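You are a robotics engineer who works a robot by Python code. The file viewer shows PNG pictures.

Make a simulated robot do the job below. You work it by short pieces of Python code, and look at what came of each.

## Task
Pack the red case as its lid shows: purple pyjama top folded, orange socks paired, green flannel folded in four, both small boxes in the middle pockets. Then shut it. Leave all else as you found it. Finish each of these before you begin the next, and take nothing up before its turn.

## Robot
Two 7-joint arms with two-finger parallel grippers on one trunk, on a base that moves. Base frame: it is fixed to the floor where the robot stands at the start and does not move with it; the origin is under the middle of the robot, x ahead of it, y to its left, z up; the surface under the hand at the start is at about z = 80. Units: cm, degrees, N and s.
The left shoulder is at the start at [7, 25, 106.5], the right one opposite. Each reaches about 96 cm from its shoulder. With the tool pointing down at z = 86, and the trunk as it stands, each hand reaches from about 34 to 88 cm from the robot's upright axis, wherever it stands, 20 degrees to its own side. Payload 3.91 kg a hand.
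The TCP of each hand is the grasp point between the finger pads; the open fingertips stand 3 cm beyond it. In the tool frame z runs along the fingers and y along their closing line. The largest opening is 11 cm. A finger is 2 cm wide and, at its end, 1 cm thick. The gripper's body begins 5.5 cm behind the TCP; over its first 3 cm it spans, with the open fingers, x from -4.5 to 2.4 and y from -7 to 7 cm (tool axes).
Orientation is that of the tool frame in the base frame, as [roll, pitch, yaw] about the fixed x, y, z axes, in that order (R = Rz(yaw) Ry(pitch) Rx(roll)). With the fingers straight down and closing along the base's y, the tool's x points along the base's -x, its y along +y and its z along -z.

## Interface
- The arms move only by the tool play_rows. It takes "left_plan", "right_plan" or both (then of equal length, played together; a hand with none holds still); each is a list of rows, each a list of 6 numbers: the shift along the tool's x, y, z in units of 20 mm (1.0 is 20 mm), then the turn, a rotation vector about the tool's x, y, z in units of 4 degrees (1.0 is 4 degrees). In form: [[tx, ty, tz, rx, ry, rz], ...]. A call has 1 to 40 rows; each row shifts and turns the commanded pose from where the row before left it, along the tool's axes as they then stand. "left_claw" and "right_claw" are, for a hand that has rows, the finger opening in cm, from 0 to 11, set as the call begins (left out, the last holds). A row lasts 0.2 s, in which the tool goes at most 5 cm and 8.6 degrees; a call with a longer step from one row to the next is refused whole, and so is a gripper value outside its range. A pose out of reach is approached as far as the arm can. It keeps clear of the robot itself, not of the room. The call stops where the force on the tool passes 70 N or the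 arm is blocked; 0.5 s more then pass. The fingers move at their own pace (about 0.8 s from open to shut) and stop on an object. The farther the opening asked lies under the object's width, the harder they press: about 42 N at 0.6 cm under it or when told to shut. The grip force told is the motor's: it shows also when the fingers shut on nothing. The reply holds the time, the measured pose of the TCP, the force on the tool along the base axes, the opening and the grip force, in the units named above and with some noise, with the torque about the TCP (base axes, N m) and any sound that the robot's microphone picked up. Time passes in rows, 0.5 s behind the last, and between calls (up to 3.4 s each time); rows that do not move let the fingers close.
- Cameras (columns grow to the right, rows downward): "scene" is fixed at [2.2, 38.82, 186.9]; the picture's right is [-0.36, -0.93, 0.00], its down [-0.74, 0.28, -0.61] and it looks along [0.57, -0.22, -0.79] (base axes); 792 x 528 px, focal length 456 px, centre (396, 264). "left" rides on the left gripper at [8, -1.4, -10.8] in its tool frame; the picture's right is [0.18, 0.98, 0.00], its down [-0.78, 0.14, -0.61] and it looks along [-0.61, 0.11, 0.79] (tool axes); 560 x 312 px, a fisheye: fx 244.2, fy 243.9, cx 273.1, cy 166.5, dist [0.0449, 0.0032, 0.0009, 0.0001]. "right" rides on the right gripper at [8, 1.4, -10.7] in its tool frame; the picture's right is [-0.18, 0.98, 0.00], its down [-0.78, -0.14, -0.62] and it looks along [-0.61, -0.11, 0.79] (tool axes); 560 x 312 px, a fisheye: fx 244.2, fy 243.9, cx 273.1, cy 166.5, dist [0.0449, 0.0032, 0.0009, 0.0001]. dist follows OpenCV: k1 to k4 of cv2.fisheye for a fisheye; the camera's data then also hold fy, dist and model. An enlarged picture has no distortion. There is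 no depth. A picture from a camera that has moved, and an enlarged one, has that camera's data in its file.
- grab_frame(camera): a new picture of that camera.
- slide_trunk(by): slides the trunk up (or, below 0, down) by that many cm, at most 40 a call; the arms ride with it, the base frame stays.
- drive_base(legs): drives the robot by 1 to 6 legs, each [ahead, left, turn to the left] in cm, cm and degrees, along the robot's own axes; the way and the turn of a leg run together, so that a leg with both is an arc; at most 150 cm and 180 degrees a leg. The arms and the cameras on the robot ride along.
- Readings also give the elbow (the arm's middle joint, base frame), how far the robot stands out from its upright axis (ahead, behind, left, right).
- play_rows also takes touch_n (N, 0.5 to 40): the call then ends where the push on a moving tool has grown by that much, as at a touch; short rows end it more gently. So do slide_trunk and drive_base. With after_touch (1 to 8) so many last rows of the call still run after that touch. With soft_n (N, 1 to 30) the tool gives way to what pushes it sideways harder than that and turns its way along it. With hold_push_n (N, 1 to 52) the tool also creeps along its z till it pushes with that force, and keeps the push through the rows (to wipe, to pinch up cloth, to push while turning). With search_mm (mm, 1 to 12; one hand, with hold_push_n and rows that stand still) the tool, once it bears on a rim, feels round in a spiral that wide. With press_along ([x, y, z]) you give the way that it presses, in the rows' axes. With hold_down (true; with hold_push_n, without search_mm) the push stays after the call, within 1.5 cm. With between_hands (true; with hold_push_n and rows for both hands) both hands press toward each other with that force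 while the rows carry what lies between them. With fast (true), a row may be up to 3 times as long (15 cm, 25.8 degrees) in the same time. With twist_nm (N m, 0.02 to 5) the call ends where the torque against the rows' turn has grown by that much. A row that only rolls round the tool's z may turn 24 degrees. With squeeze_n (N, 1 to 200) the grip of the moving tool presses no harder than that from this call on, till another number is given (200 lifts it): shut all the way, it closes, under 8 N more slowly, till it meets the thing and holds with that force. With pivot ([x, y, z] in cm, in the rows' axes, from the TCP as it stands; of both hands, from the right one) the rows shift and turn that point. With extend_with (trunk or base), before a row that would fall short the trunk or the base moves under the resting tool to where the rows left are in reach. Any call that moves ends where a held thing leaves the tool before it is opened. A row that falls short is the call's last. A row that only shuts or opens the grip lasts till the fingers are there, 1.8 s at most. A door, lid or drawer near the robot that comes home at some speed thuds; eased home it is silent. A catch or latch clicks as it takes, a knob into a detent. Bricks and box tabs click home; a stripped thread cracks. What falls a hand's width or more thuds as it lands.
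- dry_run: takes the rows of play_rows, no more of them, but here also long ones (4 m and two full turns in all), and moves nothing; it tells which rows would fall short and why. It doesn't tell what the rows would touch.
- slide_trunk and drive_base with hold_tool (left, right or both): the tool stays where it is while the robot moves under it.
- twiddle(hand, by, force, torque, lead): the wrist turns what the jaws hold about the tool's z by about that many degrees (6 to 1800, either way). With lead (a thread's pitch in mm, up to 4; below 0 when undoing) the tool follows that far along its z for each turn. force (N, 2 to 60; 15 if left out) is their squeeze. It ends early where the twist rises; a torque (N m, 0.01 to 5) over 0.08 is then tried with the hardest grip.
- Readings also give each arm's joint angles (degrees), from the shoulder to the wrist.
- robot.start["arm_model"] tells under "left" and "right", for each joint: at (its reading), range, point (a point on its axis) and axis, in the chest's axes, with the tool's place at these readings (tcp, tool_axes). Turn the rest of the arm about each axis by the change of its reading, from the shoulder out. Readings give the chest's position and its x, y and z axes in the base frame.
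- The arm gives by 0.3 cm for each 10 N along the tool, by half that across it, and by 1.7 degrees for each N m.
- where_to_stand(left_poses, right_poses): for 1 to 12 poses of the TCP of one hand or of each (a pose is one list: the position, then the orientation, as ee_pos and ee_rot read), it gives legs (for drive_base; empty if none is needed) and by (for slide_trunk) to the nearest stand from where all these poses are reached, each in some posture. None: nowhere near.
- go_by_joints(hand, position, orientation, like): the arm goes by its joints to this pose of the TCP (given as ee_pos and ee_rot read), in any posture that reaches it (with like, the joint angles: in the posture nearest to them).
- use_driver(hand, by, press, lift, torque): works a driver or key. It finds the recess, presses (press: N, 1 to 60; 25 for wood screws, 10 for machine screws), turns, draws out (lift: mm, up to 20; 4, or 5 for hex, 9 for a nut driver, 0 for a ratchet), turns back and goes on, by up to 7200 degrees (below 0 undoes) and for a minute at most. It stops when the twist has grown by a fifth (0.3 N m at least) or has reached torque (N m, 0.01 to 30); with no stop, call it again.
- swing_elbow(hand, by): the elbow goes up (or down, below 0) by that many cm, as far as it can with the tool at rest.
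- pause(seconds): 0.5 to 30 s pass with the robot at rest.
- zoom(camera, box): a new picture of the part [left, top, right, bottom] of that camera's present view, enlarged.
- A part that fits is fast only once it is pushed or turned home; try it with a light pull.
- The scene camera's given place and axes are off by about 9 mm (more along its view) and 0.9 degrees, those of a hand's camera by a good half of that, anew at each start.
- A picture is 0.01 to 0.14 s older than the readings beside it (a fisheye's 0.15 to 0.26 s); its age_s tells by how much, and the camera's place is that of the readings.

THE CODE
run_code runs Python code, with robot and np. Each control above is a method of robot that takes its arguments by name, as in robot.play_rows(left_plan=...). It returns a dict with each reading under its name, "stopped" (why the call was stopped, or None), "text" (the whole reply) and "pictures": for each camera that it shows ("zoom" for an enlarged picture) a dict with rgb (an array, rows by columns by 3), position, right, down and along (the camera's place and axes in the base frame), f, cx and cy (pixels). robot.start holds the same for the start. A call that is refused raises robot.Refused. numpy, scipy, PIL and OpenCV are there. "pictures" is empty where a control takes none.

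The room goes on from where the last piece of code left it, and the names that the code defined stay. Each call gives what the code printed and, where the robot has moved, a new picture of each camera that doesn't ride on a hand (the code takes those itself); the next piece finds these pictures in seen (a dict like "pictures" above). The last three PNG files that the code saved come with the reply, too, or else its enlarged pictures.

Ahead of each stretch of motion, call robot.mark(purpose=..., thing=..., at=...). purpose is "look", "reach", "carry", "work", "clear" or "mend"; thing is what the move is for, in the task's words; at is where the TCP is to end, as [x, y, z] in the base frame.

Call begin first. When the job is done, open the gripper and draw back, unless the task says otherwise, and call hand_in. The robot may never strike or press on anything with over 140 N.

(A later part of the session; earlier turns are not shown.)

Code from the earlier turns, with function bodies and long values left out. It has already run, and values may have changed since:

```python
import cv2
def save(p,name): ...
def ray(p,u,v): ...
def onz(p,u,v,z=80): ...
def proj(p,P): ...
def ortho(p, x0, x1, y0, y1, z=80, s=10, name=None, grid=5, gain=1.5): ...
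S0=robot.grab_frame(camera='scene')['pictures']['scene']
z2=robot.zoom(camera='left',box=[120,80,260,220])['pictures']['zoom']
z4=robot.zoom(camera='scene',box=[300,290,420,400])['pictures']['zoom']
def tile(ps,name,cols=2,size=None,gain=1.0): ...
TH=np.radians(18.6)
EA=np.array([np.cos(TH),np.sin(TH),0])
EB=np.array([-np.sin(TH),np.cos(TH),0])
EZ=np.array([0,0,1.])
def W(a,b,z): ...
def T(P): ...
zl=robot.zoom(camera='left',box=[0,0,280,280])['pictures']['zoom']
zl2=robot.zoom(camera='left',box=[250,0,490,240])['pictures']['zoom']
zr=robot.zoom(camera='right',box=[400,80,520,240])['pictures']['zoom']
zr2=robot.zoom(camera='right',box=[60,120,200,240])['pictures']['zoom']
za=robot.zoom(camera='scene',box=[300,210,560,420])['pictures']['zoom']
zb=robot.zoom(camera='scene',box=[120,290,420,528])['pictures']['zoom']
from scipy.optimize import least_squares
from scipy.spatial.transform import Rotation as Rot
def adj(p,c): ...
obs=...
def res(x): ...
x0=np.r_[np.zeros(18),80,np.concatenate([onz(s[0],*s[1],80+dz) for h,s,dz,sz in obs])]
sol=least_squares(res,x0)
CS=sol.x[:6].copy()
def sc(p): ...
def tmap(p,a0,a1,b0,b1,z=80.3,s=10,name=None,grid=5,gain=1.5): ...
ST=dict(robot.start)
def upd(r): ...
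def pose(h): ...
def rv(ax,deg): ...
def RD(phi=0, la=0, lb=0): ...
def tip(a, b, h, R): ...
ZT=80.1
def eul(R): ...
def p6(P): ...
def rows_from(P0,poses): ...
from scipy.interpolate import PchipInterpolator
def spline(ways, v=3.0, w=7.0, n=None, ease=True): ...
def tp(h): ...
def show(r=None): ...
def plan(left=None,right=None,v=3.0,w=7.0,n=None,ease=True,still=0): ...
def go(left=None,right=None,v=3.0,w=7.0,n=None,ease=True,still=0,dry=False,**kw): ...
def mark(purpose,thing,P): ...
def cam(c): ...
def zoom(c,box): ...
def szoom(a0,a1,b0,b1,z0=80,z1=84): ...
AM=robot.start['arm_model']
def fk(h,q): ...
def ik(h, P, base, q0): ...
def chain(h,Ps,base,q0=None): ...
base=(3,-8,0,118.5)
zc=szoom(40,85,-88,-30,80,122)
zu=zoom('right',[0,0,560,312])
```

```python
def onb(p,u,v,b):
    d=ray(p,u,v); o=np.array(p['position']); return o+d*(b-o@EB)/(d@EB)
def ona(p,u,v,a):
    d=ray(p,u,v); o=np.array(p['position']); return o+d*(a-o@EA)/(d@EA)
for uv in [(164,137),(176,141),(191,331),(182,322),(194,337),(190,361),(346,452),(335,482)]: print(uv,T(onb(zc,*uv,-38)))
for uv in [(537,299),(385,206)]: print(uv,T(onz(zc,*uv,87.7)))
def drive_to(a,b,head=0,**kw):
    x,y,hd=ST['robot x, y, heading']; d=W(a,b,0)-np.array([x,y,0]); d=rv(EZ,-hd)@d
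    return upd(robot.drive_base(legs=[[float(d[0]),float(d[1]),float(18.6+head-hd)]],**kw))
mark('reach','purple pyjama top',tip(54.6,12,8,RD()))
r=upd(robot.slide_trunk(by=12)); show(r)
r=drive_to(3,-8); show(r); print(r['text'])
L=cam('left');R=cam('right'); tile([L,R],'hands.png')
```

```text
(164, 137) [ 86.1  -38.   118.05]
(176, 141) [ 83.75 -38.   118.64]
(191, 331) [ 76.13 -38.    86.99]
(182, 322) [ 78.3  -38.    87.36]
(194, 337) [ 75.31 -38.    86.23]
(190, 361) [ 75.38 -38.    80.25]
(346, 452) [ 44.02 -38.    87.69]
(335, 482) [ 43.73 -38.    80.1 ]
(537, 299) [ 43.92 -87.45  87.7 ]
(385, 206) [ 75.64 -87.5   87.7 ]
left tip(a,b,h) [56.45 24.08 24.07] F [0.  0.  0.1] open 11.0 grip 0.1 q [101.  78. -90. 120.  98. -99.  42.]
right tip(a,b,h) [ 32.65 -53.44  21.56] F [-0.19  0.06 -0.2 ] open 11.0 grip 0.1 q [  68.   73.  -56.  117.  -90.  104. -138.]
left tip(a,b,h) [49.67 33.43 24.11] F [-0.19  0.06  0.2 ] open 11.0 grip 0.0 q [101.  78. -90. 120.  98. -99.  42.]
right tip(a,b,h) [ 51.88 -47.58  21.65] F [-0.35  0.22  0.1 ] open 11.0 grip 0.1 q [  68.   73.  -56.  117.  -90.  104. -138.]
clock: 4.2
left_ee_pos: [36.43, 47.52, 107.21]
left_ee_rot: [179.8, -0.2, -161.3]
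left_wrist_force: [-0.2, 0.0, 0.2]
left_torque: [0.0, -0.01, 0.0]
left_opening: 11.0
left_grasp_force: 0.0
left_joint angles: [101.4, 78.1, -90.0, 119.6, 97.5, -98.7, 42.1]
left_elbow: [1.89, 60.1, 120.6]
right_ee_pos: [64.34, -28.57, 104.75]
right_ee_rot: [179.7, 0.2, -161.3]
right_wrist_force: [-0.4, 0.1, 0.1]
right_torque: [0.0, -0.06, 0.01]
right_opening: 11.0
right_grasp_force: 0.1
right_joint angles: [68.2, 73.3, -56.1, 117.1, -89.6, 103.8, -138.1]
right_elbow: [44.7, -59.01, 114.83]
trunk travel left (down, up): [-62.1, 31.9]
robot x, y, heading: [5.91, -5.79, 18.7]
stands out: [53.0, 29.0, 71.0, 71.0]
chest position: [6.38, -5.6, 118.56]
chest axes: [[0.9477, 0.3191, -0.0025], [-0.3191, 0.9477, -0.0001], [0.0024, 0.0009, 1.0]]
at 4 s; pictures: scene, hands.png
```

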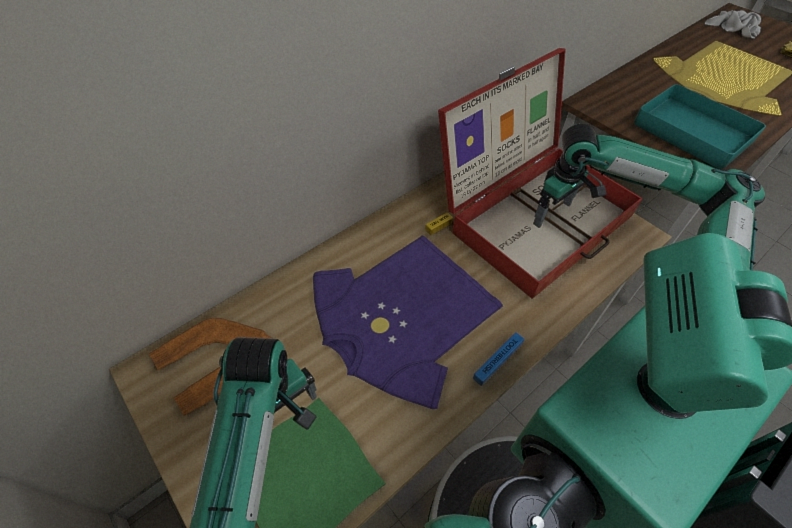

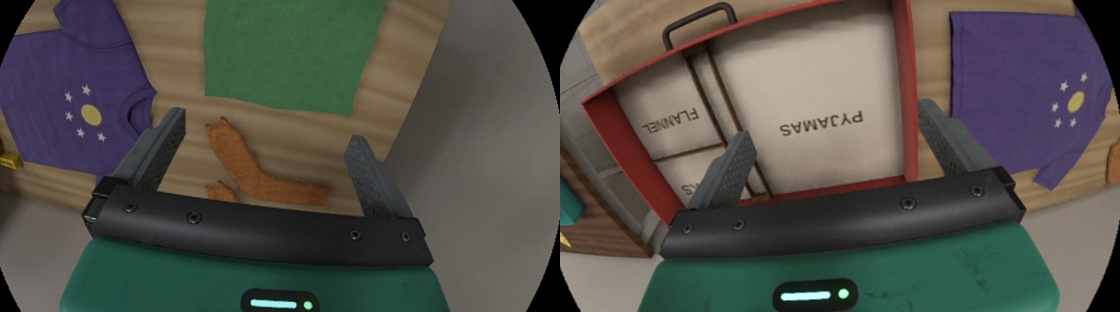

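```python
R1=zoom('right',[50,0,370,250]); L1=zoom('left',[0,0,200,200]); L1b=zoom('left',[180,0,400,220]); R1f=R; L1f=L
tile([R1,L1,L1b],'z.png',cols=3,gain=1.2)
a=tmap(R,35,85,-92,-20,80.5,10,'mR.png',gain=1.2)
s=szoom(35,92,-32,18); tmap(s,32,95,-40,25,80.6,12,'mS.png'); S1=s
```

```text
at 4 s; pictures: z.png, mR.png, mS.png
```

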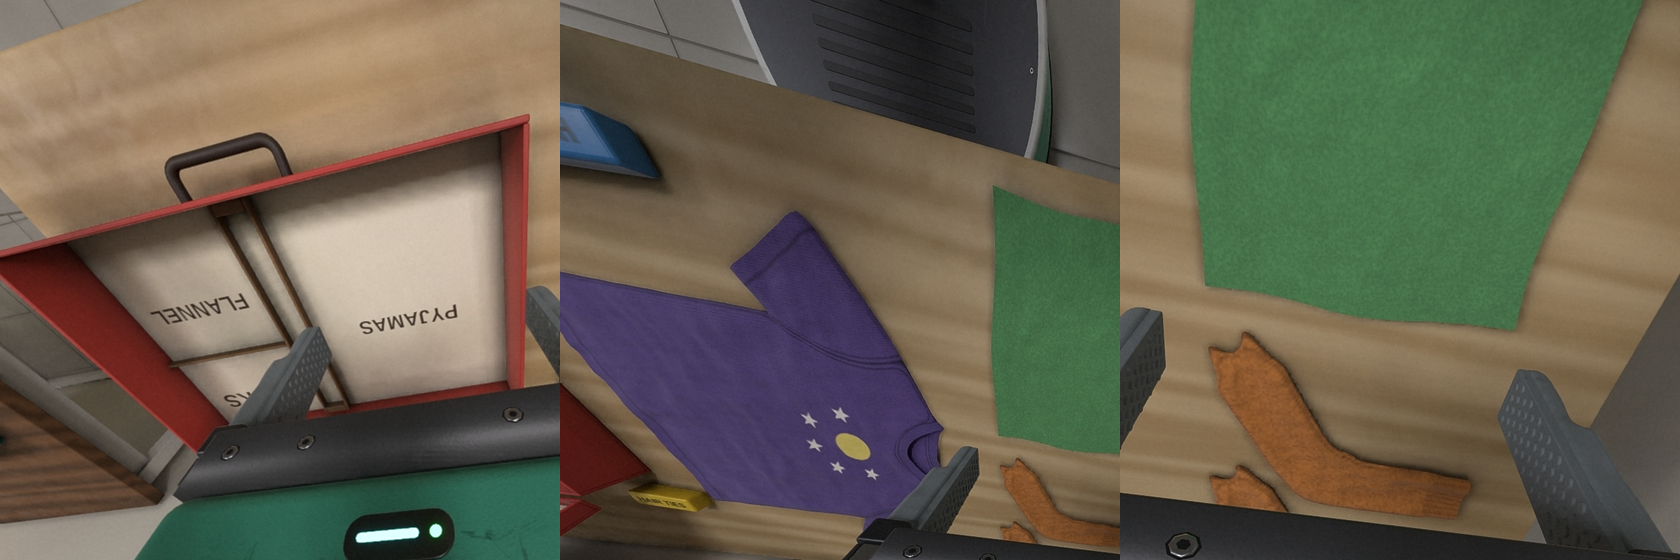

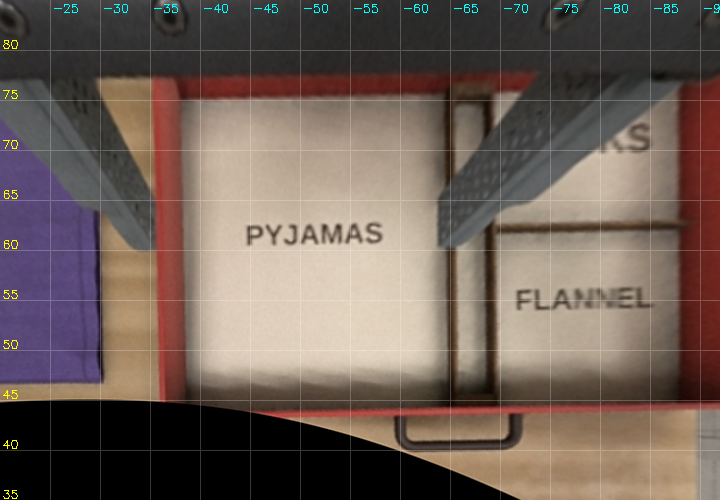

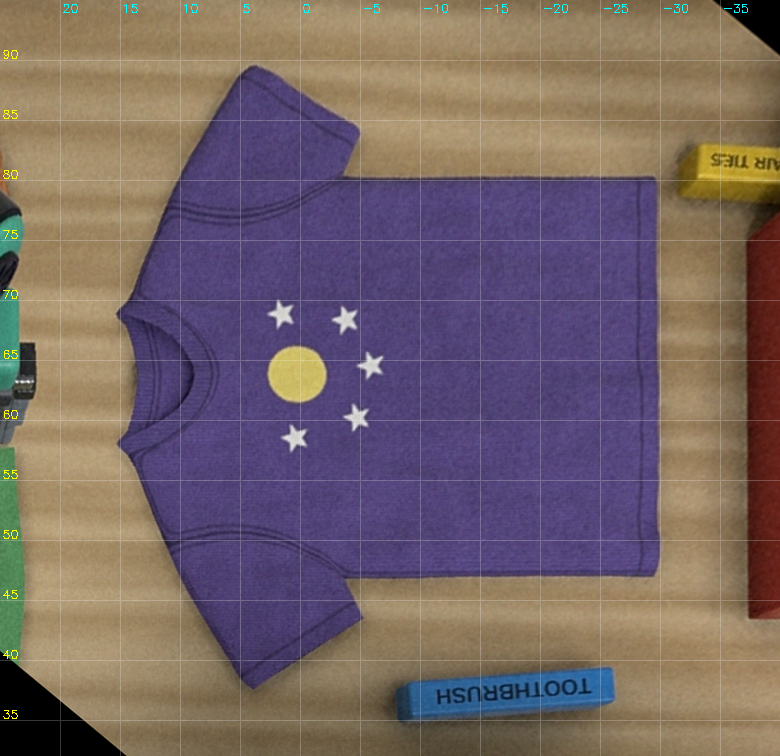

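```python
RL=RD(0,0,3); RR=RD(0,0,-3)
mark('reach','purple pyjama top',tip(53,10.8,0,RL))
r=go(left=[tip(52.5,14,12,RL),tip(53,10.8,3.5,RL)],right=[tip(52.8,-31,12.5,RR),tip(53,-28.1,3.5,RR)],left_claw=5,right_claw=5,v=3.5,still=1)
def hz(h,half=80):
    p=cam(h); u,v=proj(p,pose(h)[0]+3*pose(h)[1][:,2]); return zoom(h,[u-half,max(v-half,0),u+half,v+half])
def dots(p,pts,col=(255,0,0)):
    im=p['rgb'].copy()
    for P in pts:
        u,v=proj(p,P); cv2.drawMarker(im,(int(round(u)),int(round(v))),col,cv2.MARKER_CROSS,10,1)
    return im
def fing(h,op=None,drop=0):
    p,R=pose(h); op=ST[h+'_opening'] if op is None else op
    return [p+R@np.array([x,y*op/2,3])-EZ*drop for x in(-1,1) for y in(-1,1)]
zl=hz('left'); zr=hz('right')
tile([dots(zl,fing('left')+fing('left',drop=3.3)),dots(zr,fing('right')+fing('right',drop=3.3))],'z.png',gain=1.3)
tile([tmap(zl,46,60,3,20,80.5,30,grid=0),tmap(zr,46,60,-37,-20,80.5,30,grid=0)],'m.png')
```

```text
left tip(a,b,h) [52.93 10.82  3.57] F [-0.13 -0.06  0.1 ] open 4.99 grip 0.1 q [  82.   47. -101.  117.   78.  -75.   72.]
right tip(a,b,h) [ 52.98 -28.05   3.62] F [-0.19  0.38  0.4 ] open 4.97 grip 0.1 q [  56.   49.  -69.  117. -111.   92. -116.]
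at 8 s; pictures: scene, z.png, m.png
```

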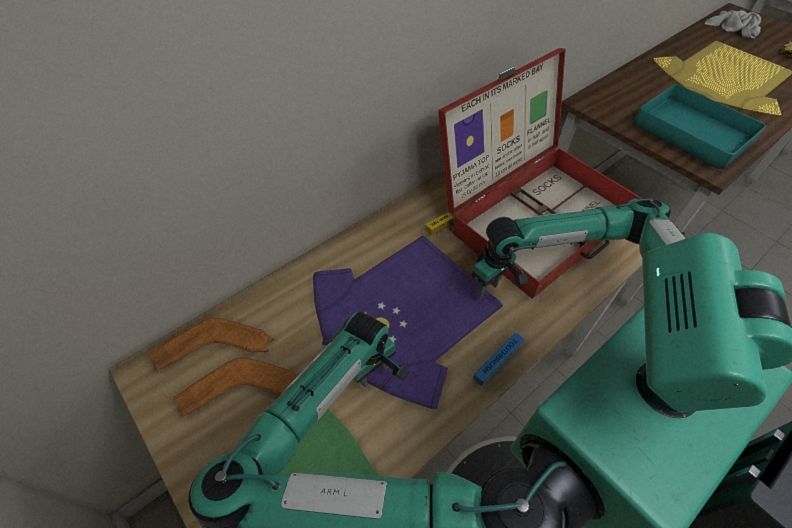

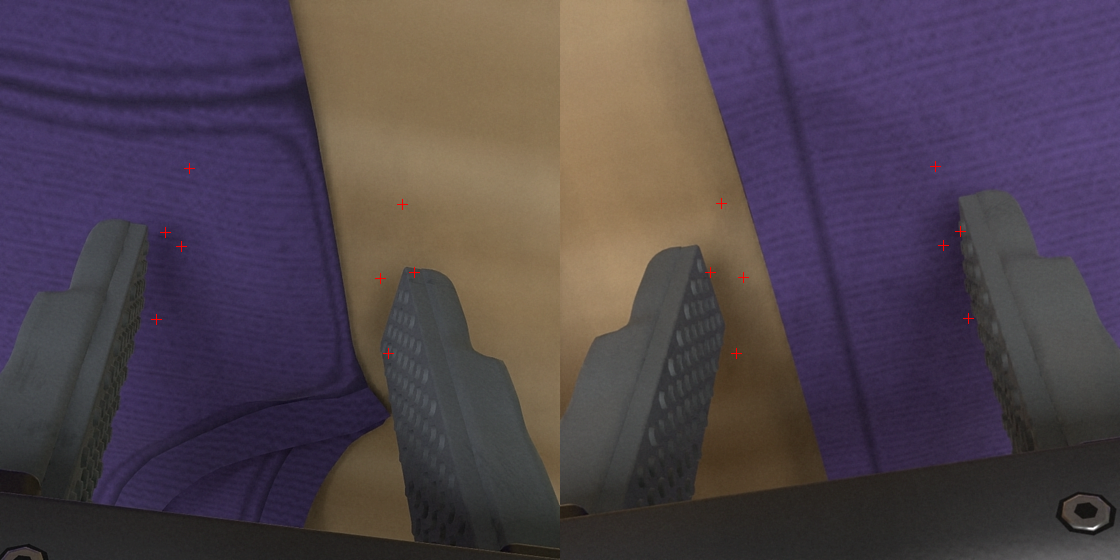

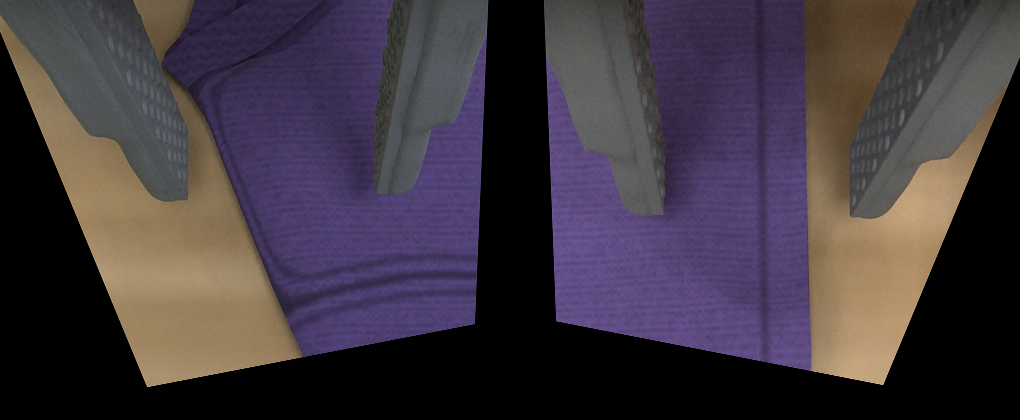

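```python
mark('reach','purple pyjama top',tip(53,10.8,0,RL))
r=go(left=[tip(53,10.8,1.5,RL)],right=[tip(53,-28.1,1.5,RR)],n=2,still=8,hold_push_n=6)
print(r['text'])
zl=hz('left'); zr=hz('right'); tile([zl,zr],'z.png',gain=1.3)
```

```text
left tip(a,b,h) [52.96 10.67  0.09] F [-1.39  0.26  6.6 ] open 4.99 grip 0.0 q [  78.   46. -102.  114.   75.  -72.   71.]
right tip(a,b,h) [ 52.92 -28.1    0.3 ] F [-2.06  0.16  8.  ] open 4.95 grip 0.0 q [  54.   48.  -71.  115. -114.   89. -118.]
clock: 10.1
left_ee_pos: [46.73, 27.16, 83.19]
left_ee_rot: [-176.9, 0.1, -161.7]
left_wrist_force: [-1.4, -0.2, 6.6]
left_mean force: [-0.63, -0.1, 2.68]
left_torque: [0.18, 0.11, 0.01]
left_opening: 4.99
left_grasp_force: 0.0
left_joint angles: [78.3, 46.0, -101.7, 114.3, 74.7, -72.4, 70.7]
left_elbow: [23.0, 55.29, 112.21]
right_ee_pos: [59.16, -9.9, 83.4]
right_ee_rot: [177.0, 0.1, -161.2]
right_wrist_force: [-2.0, -0.5, 8.0]
right_mean force: [-0.75, -0.17, 2.3]
right_torque: [-0.19, -0.08, -0.03]
right_opening: 4.95
right_grasp_force: 0.0
right_joint angles: [53.5, 48.5, -70.8, 115.0, -113.8, 88.7, -118.1]
right_elbow: [51.5, -47.09, 102.4]
left joints allow a turn about the tool's z of: [240.0, -100.0]
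right joints allow a turn about the tool's z of: [310.0, -50.0]
trunk travel left (down, up): [-62.1, 31.9]
robot x, y, heading: [5.91, -5.8, 18.7]
stands out: [54.0, 29.0, 60.0, 62.0]
chest position: [6.32, -5.66, 118.49]
chest axes: [[0.9478, 0.319, -0.0021], [-0.319, 0.9478, -0.0001], [0.0019, 0.0007, 1.0]]
at 10 s; pictures: scene, z.png
```

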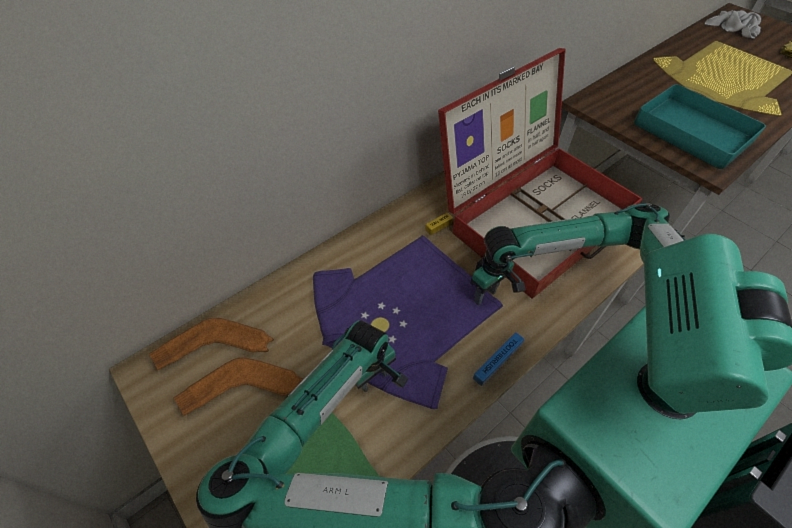

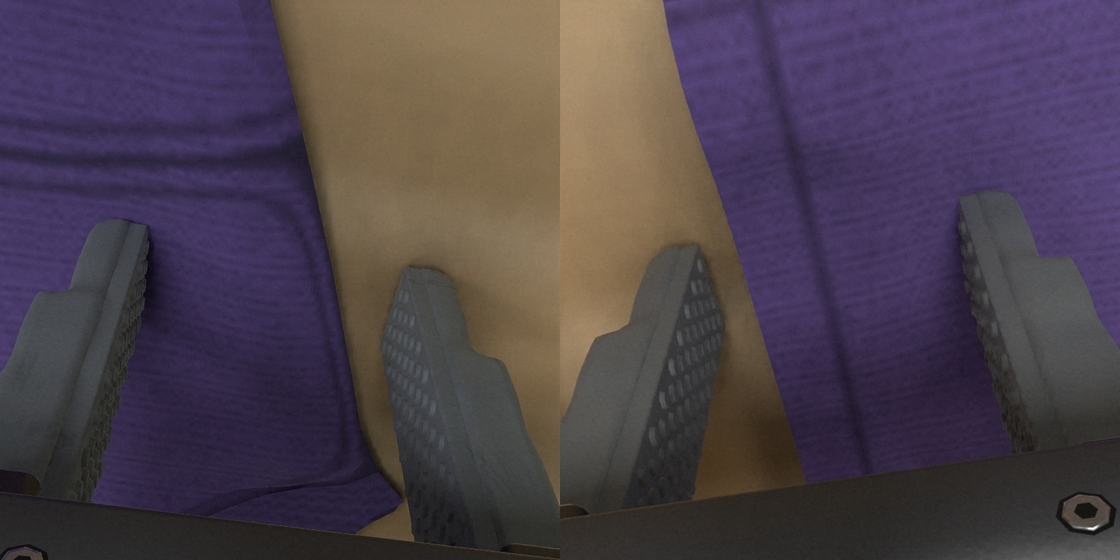

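```python
def sh(h,da=0,db=0,dz=0,R=None):
    p,R0=pose(h)
    if R is None: return (p+W(da,db,dz),R0)
    return (p+3*R0[:,2]+W(da,db,dz)-3*R[:,2],R)
mark('work','purple pyjama top',sh('left',0,-1.8,0))
r=go(left=[sh('left',0,-1.8,0)],right=[sh('right',0,1.8,0)],n=3,still=4,hold_push_n=5,squeeze_n=45,left_claw=0,right_claw=0)
zl=hz('left'); zr=hz('right'); tile([zl,zr],'z.png',gain=1.3)
```

```text
left tip(a,b,h) [52.99  8.88  0.09] F [0.45 1.33 5.1 ] open 0.24 grip 42.0 q [  78.   44. -101.  114.   74.  -73.   72.]
right tip(a,b,h) [ 52.99 -26.28   0.36] F [-0.29 -0.54  2.8 ] open 0.37 grip 41.3 q [  54.   46.  -71.  115. -114.   89. -116.]
at 12 s; pictures: scene, z.png
```

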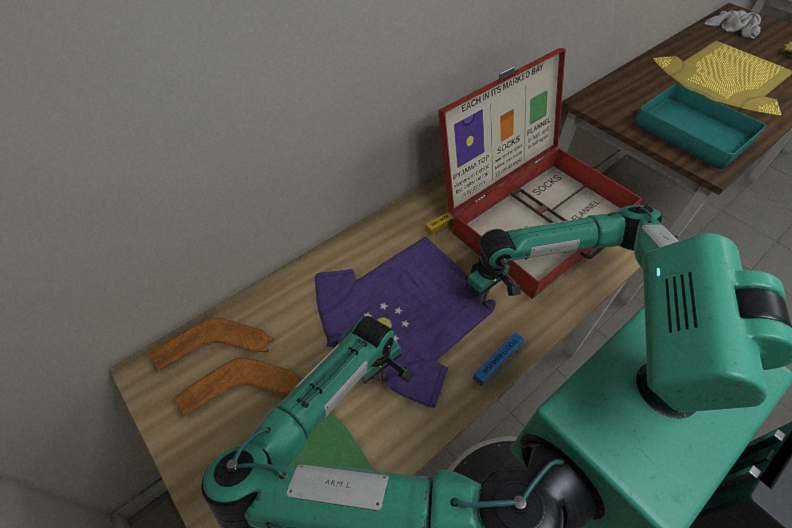

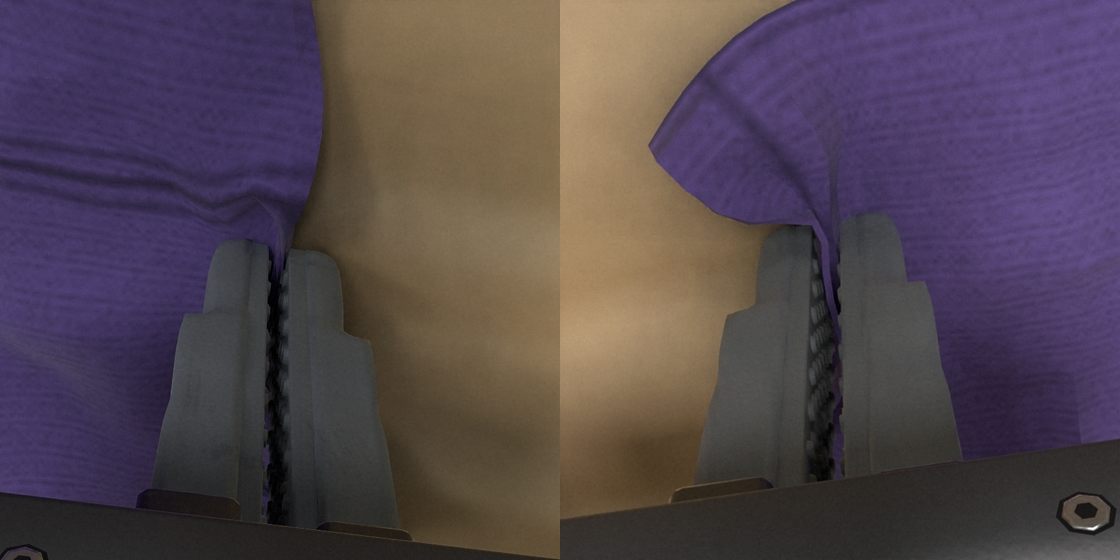

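```python
mark('work','purple pyjama top',tip(52,9,12,RL))
r=go(left=[tip(52,9.0,12,RL)],right=[tip(52,-26.4,12.2,RR)],v=2.5,still=1)
zl=hz('left',130); zr=hz('right',130); s=szoom(35,92,-32,18,80,100); tile([zl,zr],'z.png',gain=1.3); tile([s],'s.png',cols=1,gain=1.5)
```

```text
left tip(a,b,h) [52.07  8.97 11.8 ] F [ 0.06 -0.13 -0.3 ] open 0.24 grip 41.9 q [ 88.  46. -95. 121.  86. -83.  75.]
right tip(a,b,h) [ 51.99 -26.31  12.02] F [-0.32  0.32 -0.2 ] open 0.37 grip 41.6 q [  63.   47.  -65.  122. -102.  100. -111.]
at 14 s; pictures: scene, z.png, s.png
```

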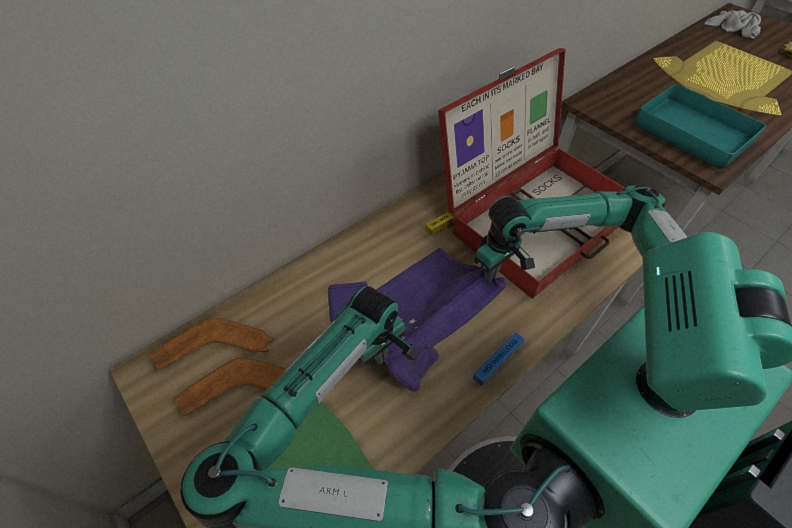

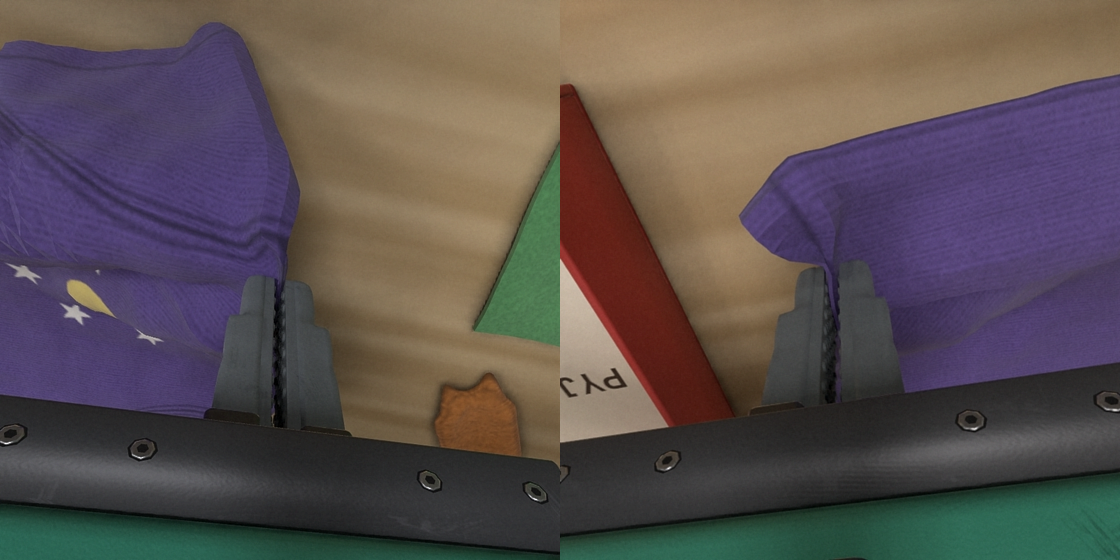

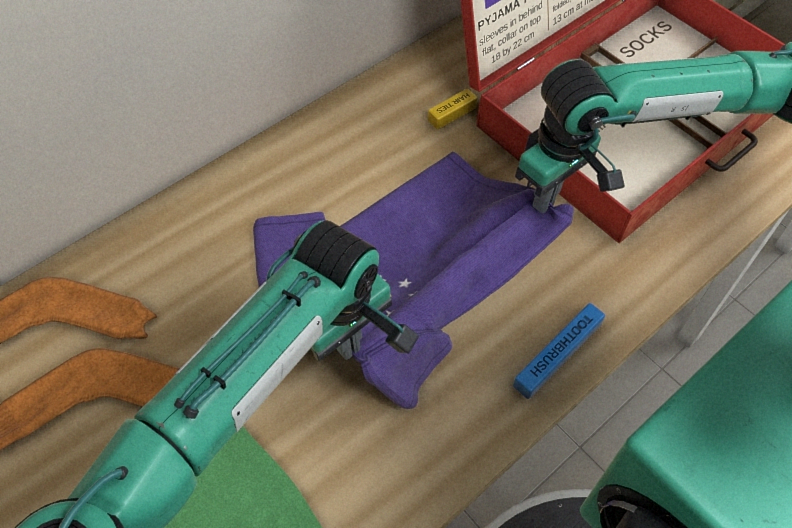

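```python
def tri(*obs):
    A=np.zeros((3,3));b=np.zeros(3);ds=[]
    for p,u,v in obs:
        d=ray(p,u,v); d/=np.linalg.norm(d); M=np.eye(3)-np.outer(d,d); A+=M; b+=M@np.array(p['position']); ds.append((M,np.array(p['position'])))
    X=np.linalg.solve(A,b); t=T(X); t[2]-=ZT
    return np.r_[t,max(np.linalg.norm(M@(X-o)) for M,o in ds)]
print(tri((zr,181,215),(s,570,205)),tri((zr,228,157),(s,572,222)),tri((zl,213,24),(s,412,407)),tri((zl,10,42),(s,450,340)))
L=cam('left');R=cam('right'); a=zoom('left',[40,0,330,200]); b=zoom('right',[240,0,520,200]); s2=szoom(45,75,-34,-15,80,95)
tile([a,b,s2],'z.png',cols=3,gain=1.5)
```

```text
[ 48.36 -28.77  12.44   0.45] [ 46.64 -26.92  12.27   0.09] [44.42  3.72 -1.31  0.46] [46.49 -4.06  4.82  0.29]
at 14 s; pictures: none, as the robot has not moved
```

View /workdir/runs/start0/z.png

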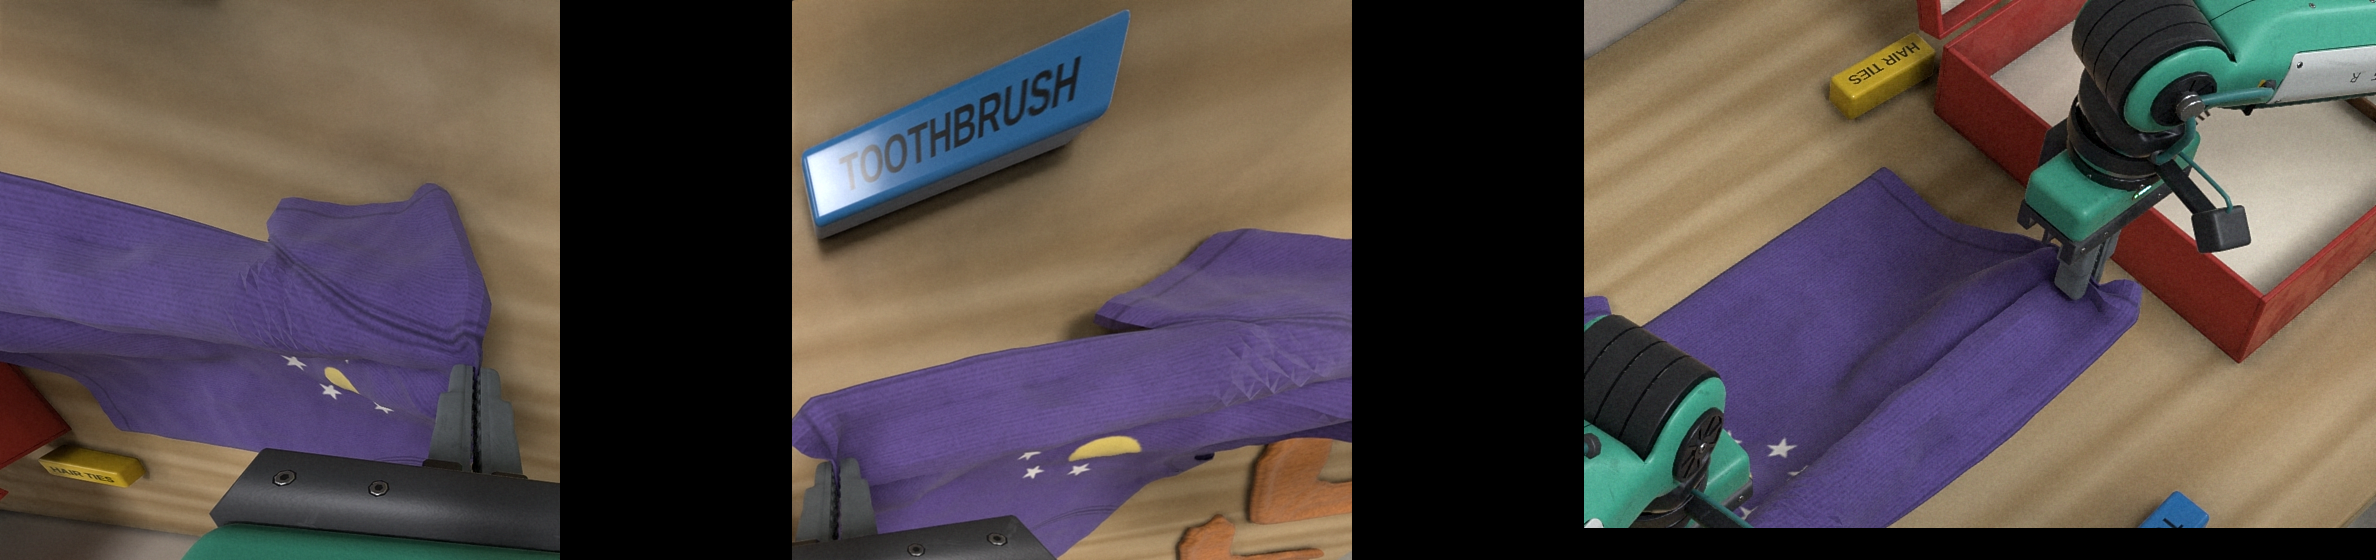

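```python
RL2=RD(0,-10,3); RR2=RD(0,-10,-3)
Lw=[tip(49,10.6,24,RL),tip(44,11.3,35,RL2),tip(39.5,11.3,38.5,RL2)]; Rw=[tip(49,-26.3,24.2,RR),tip(44,-26.0,35.2,RR2),tip(39.5,-26.0,38.7,RR2)]
pl=plan(Lw,Rw,v=2.6); d=robot.dry_run(**pl); print(d['text'])
base=(3.8,-7.4,0,118.5); chain('left',Lw,base); chain('right',Rw,base)
```

```text
every row is in reach
left [ 49.    10.76 107.1 ] [ 98.  50. -87. 124. 101. -92.  75.] err 0.00
left [ 43.48  11.46 118.05] [111.  52. -78. 132. 109. -97.  82.] err 0.00
left [ 38.98  11.46 121.55] [ 117.   53.  -74.  134.  118. -100.   87.] err 0.00
right [ 49.   -26.46 107.3 ] [  74.   46.  -58.  124.  -87.  110. -104.] err 0.00
right [ 43.48 -26.16 118.25] [ 90.  46. -54. 132. -75. 113. -93.] err 0.00
right [ 38.98 -26.16 121.75] [ 98.  46. -53. 134. -64. 113. -86.] err 0.00
at 14 s; pictures: scene
```

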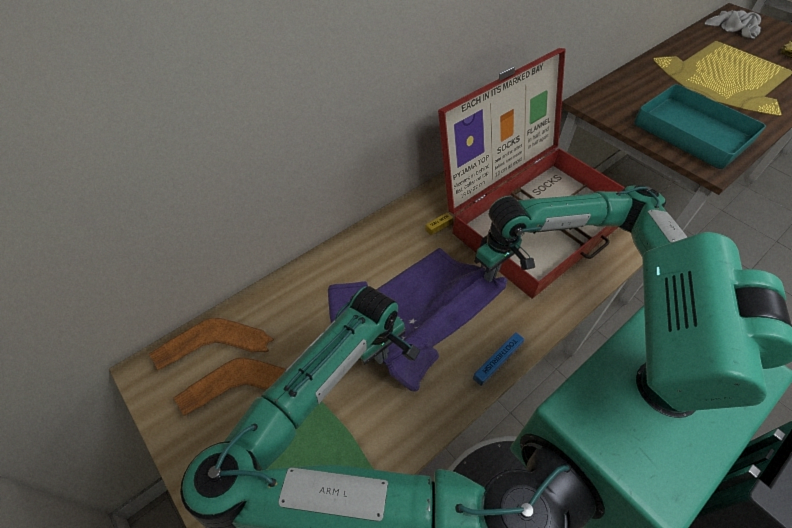

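```python
mark('work','purple pyjama top',Lw[-1])
r=go(Lw,Rw,v=2.6,still=2)
a=zoom('left',[40,0,330,220]); b=zoom('right',[240,0,520,220]); s=szoom(30,75,-32,18,80,122)
tile([a,b],'z.png',gain=1.4); tile([s],'s.png',cols=1,gain=1.5)
```

```text
left tip(a,b,h) [39.43 11.37 38.46] F [ 0.09 -1.61 -0.2 ] open 0.24 grip 41.8 q [ 117.   53.  -74.  136.  119. -100.   88.]
right tip(a,b,h) [ 39.43 -25.94  38.72] F [-0.28  1.99 -0.3 ] open 0.37 grip 41.9 q [112.  51. -67. 135. -61. 103. -90.]
at 17 s; pictures: scene, z.png, s.png
```

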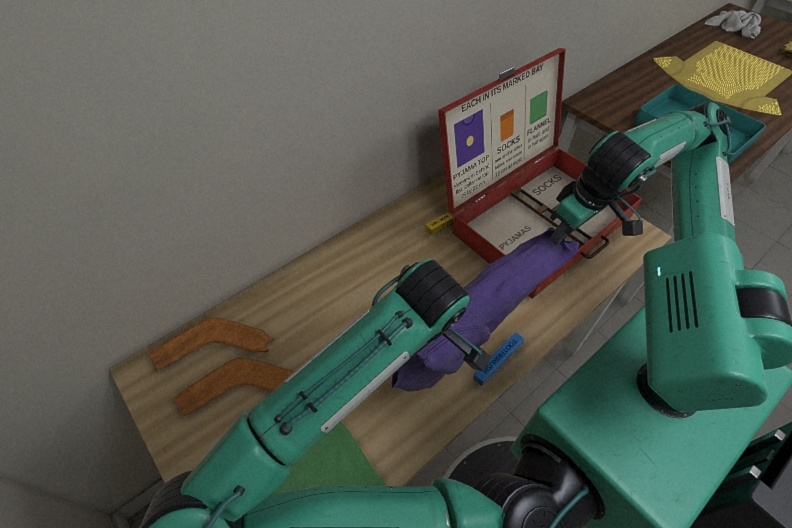

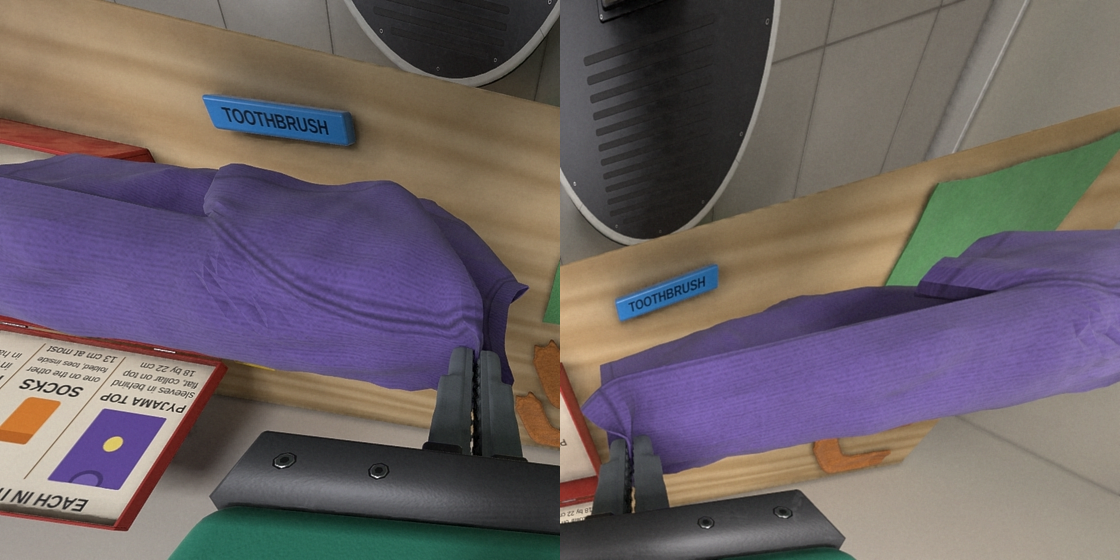

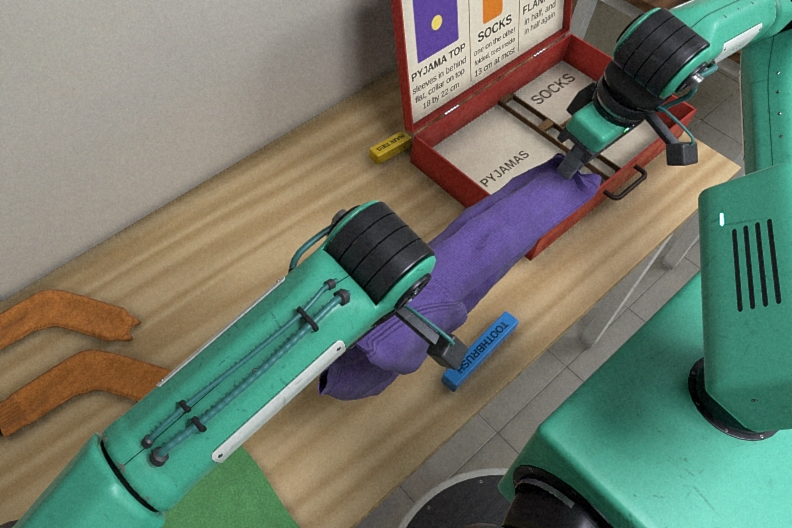

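```python
print(tri((a,527,287),(s,320,393)),tri((a,512,383),(s,320,393)))
s2=szoom(35,55,-8,22,80,100); a2=zoom('left',[220,60,340,190]); b2=zoom('right',[230,60,350,190])
tile([s2],'s.png',cols=1,gain=1.7); tile([a2,b2],'z.png',gain=1.5)
```

```text
[40.73 14.81 24.73  0.01] [38.95 15.58 36.68  2.88]
at 19 s; pictures: s.png, z.png
```

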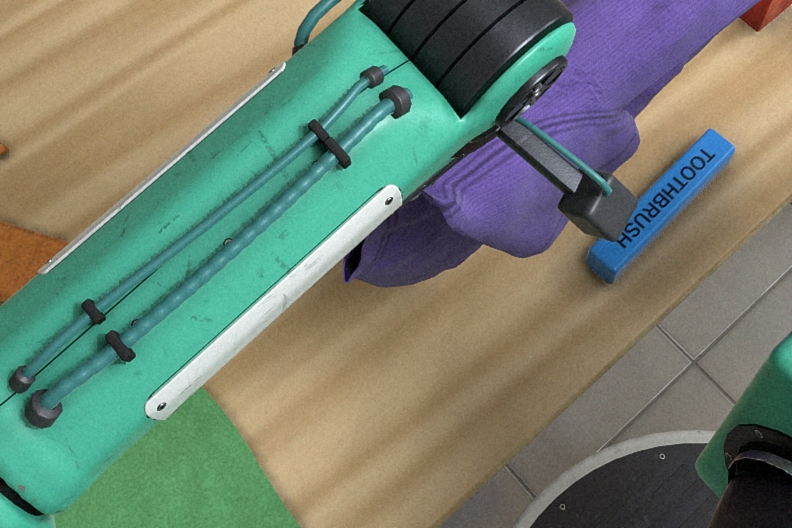

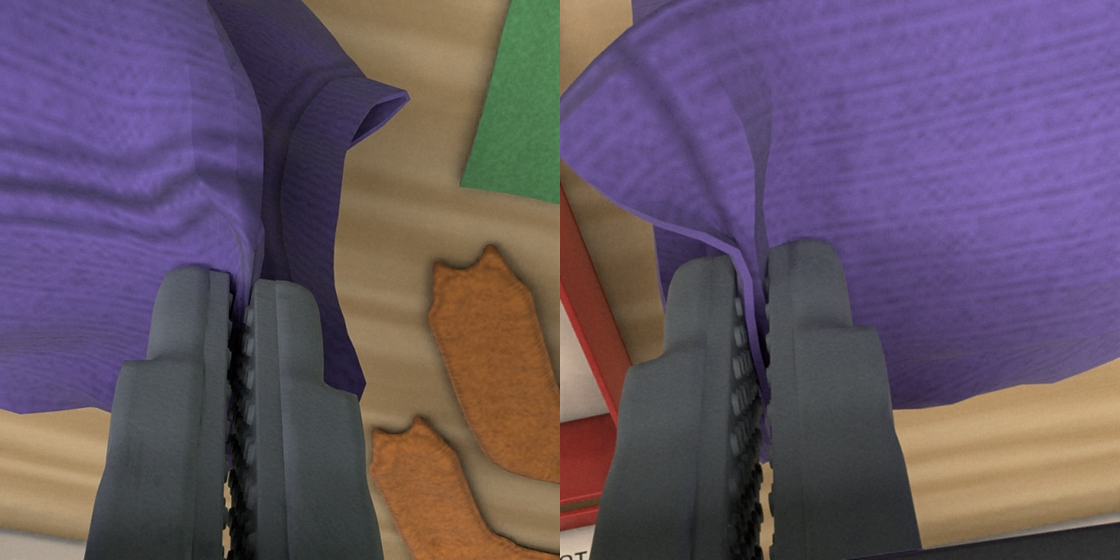

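```python
path=[(43.5,35.5),(53.5,26),(65,14.5),(73.5,6),(77,2.5)]
Lw=[tip(a_,11.3,h_,RD(0,-10+5*i/4,3)) for i,(a_,h_) in enumerate(path)]; Rw=[tip(a_,-25.9,h_+.2,RD(0,-10+5*i/4,-3)) for i,(a_,h_) in enumerate(path)]
d=robot.dry_run(**plan(Lw,Rw,v=2.3)); print(d['text'])
if 'every row' in d['text']:
    mark('work','purple pyjama top',Lw[-1])
    r=go(Lw,Rw,v=2.3,still=1)
    a=zoom('left',[60,0,330,220]); b=zoom('right',[240,0,500,220]); s=szoom(35,85,-32,18,80,84)
    tile([a,b],'z.png',gain=1.4); tmap(s,32,90,-40,25,80.8,12,'mS.png')
```

```text
every row is in reach
left tip(a,b,h) [77.12 11.34  2.53] F [ 0.22 -1.87  0.1 ] open 0.24 grip 41.7 q [ 80.  29. -95.  70.  84. -73.  42.]
right tip(a,b,h) [ 76.98 -26.11   2.7 ] F [ 0.16  2.06 -0.3 ] open 0.37 grip 41.7 q [  78.   29.  -90.   71. -100.   75. -138.]
at 25 s; pictures: scene, z.png, mS.png
```

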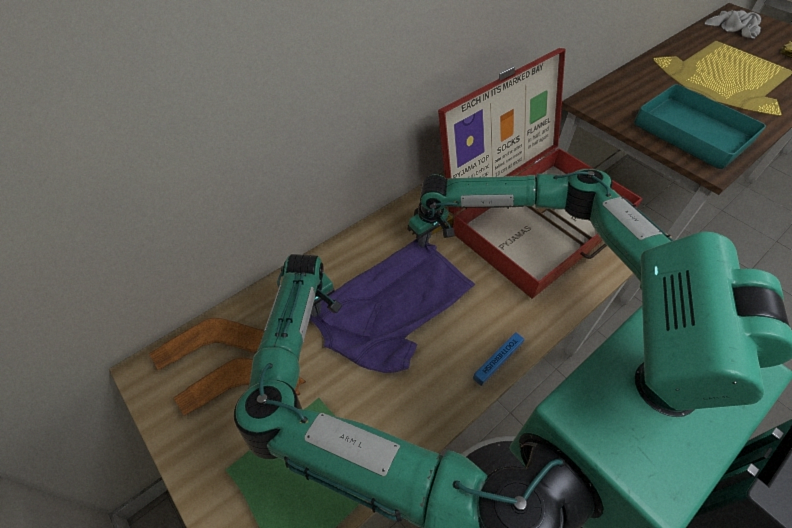

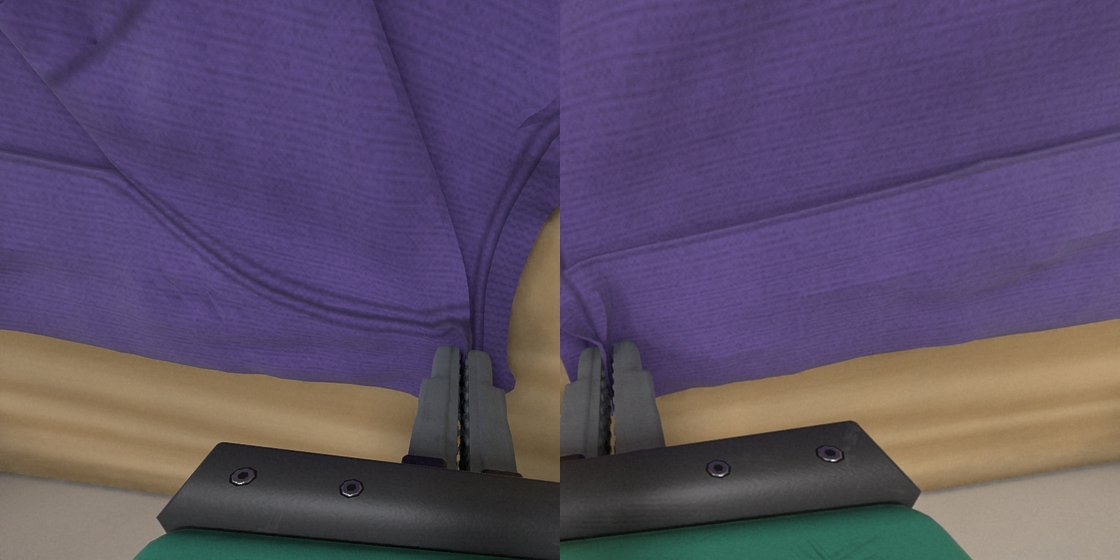

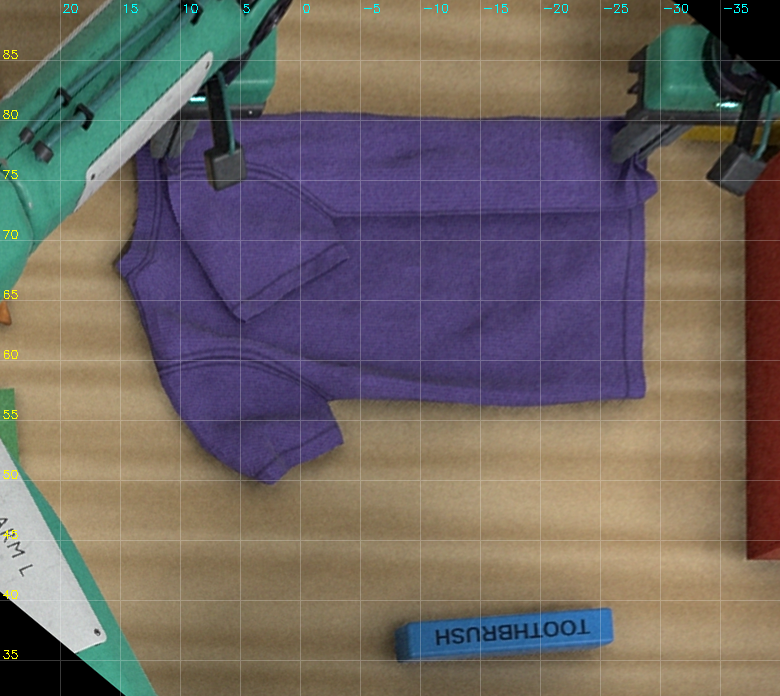

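```python
mark('clear','purple pyjama top',sh('left',0,1,5))
r=go([sh('left',1.0,0,-.7)],[sh('right',1.0,0,-.7)],n=2)
r=go([sh('left',0,0.6,0),sh('left',0,1.2,5)],[sh('right',0,-0.6,0),sh('right',0,-1.2,5)],n=5,left_claw=3.5,right_claw=3.5,squeeze_n=200,still=1)
def look(a0=35,a1=88,b0=-34,b1=20,z=80.8,hands=True):
    global s,zl,zr
    s=szoom(a0,a1,b0,b1,80,84); tmap(s,a0,a1,b0,b1,z,min(900/(b1-b0),900/(a1-a0)),'mS.png',gain=1.7)
    if hands:
        zl=hz('left',125); zr=hz('right',125); tile([zl,zr],'z.png',gain=1.4)
look(45,88,-34,20)
```

```text
left tip(a,b,h) [78.18 11.35  1.87] F [ 0.06 -2.02  0.3 ] open 0.24 grip 42.3 q [ 80.  27. -94.  67.  84. -72.  40.]
right tip(a,b,h) [ 78.01 -26.1    2.03] F [-0.15  2.37  0.2 ] open 0.37 grip 42.5 q [  77.   28.  -90.   67. -100.   75. -140.]
left tip(a,b,h) [78.15 12.63  6.88] F [-0.03 -0.09 -0.1 ] open 3.54 grip 0.1 q [ 84.  30. -94.  70.  86. -76.  40.]
right tip(a,b,h) [ 77.95 -27.39   6.94] F [-0.28  0.1   0.  ] open 3.48 grip 0.1 q [  81.   30.  -88.   70.  -98.   79. -140.]
at 28 s; pictures: scene, mS.png, z.png
```

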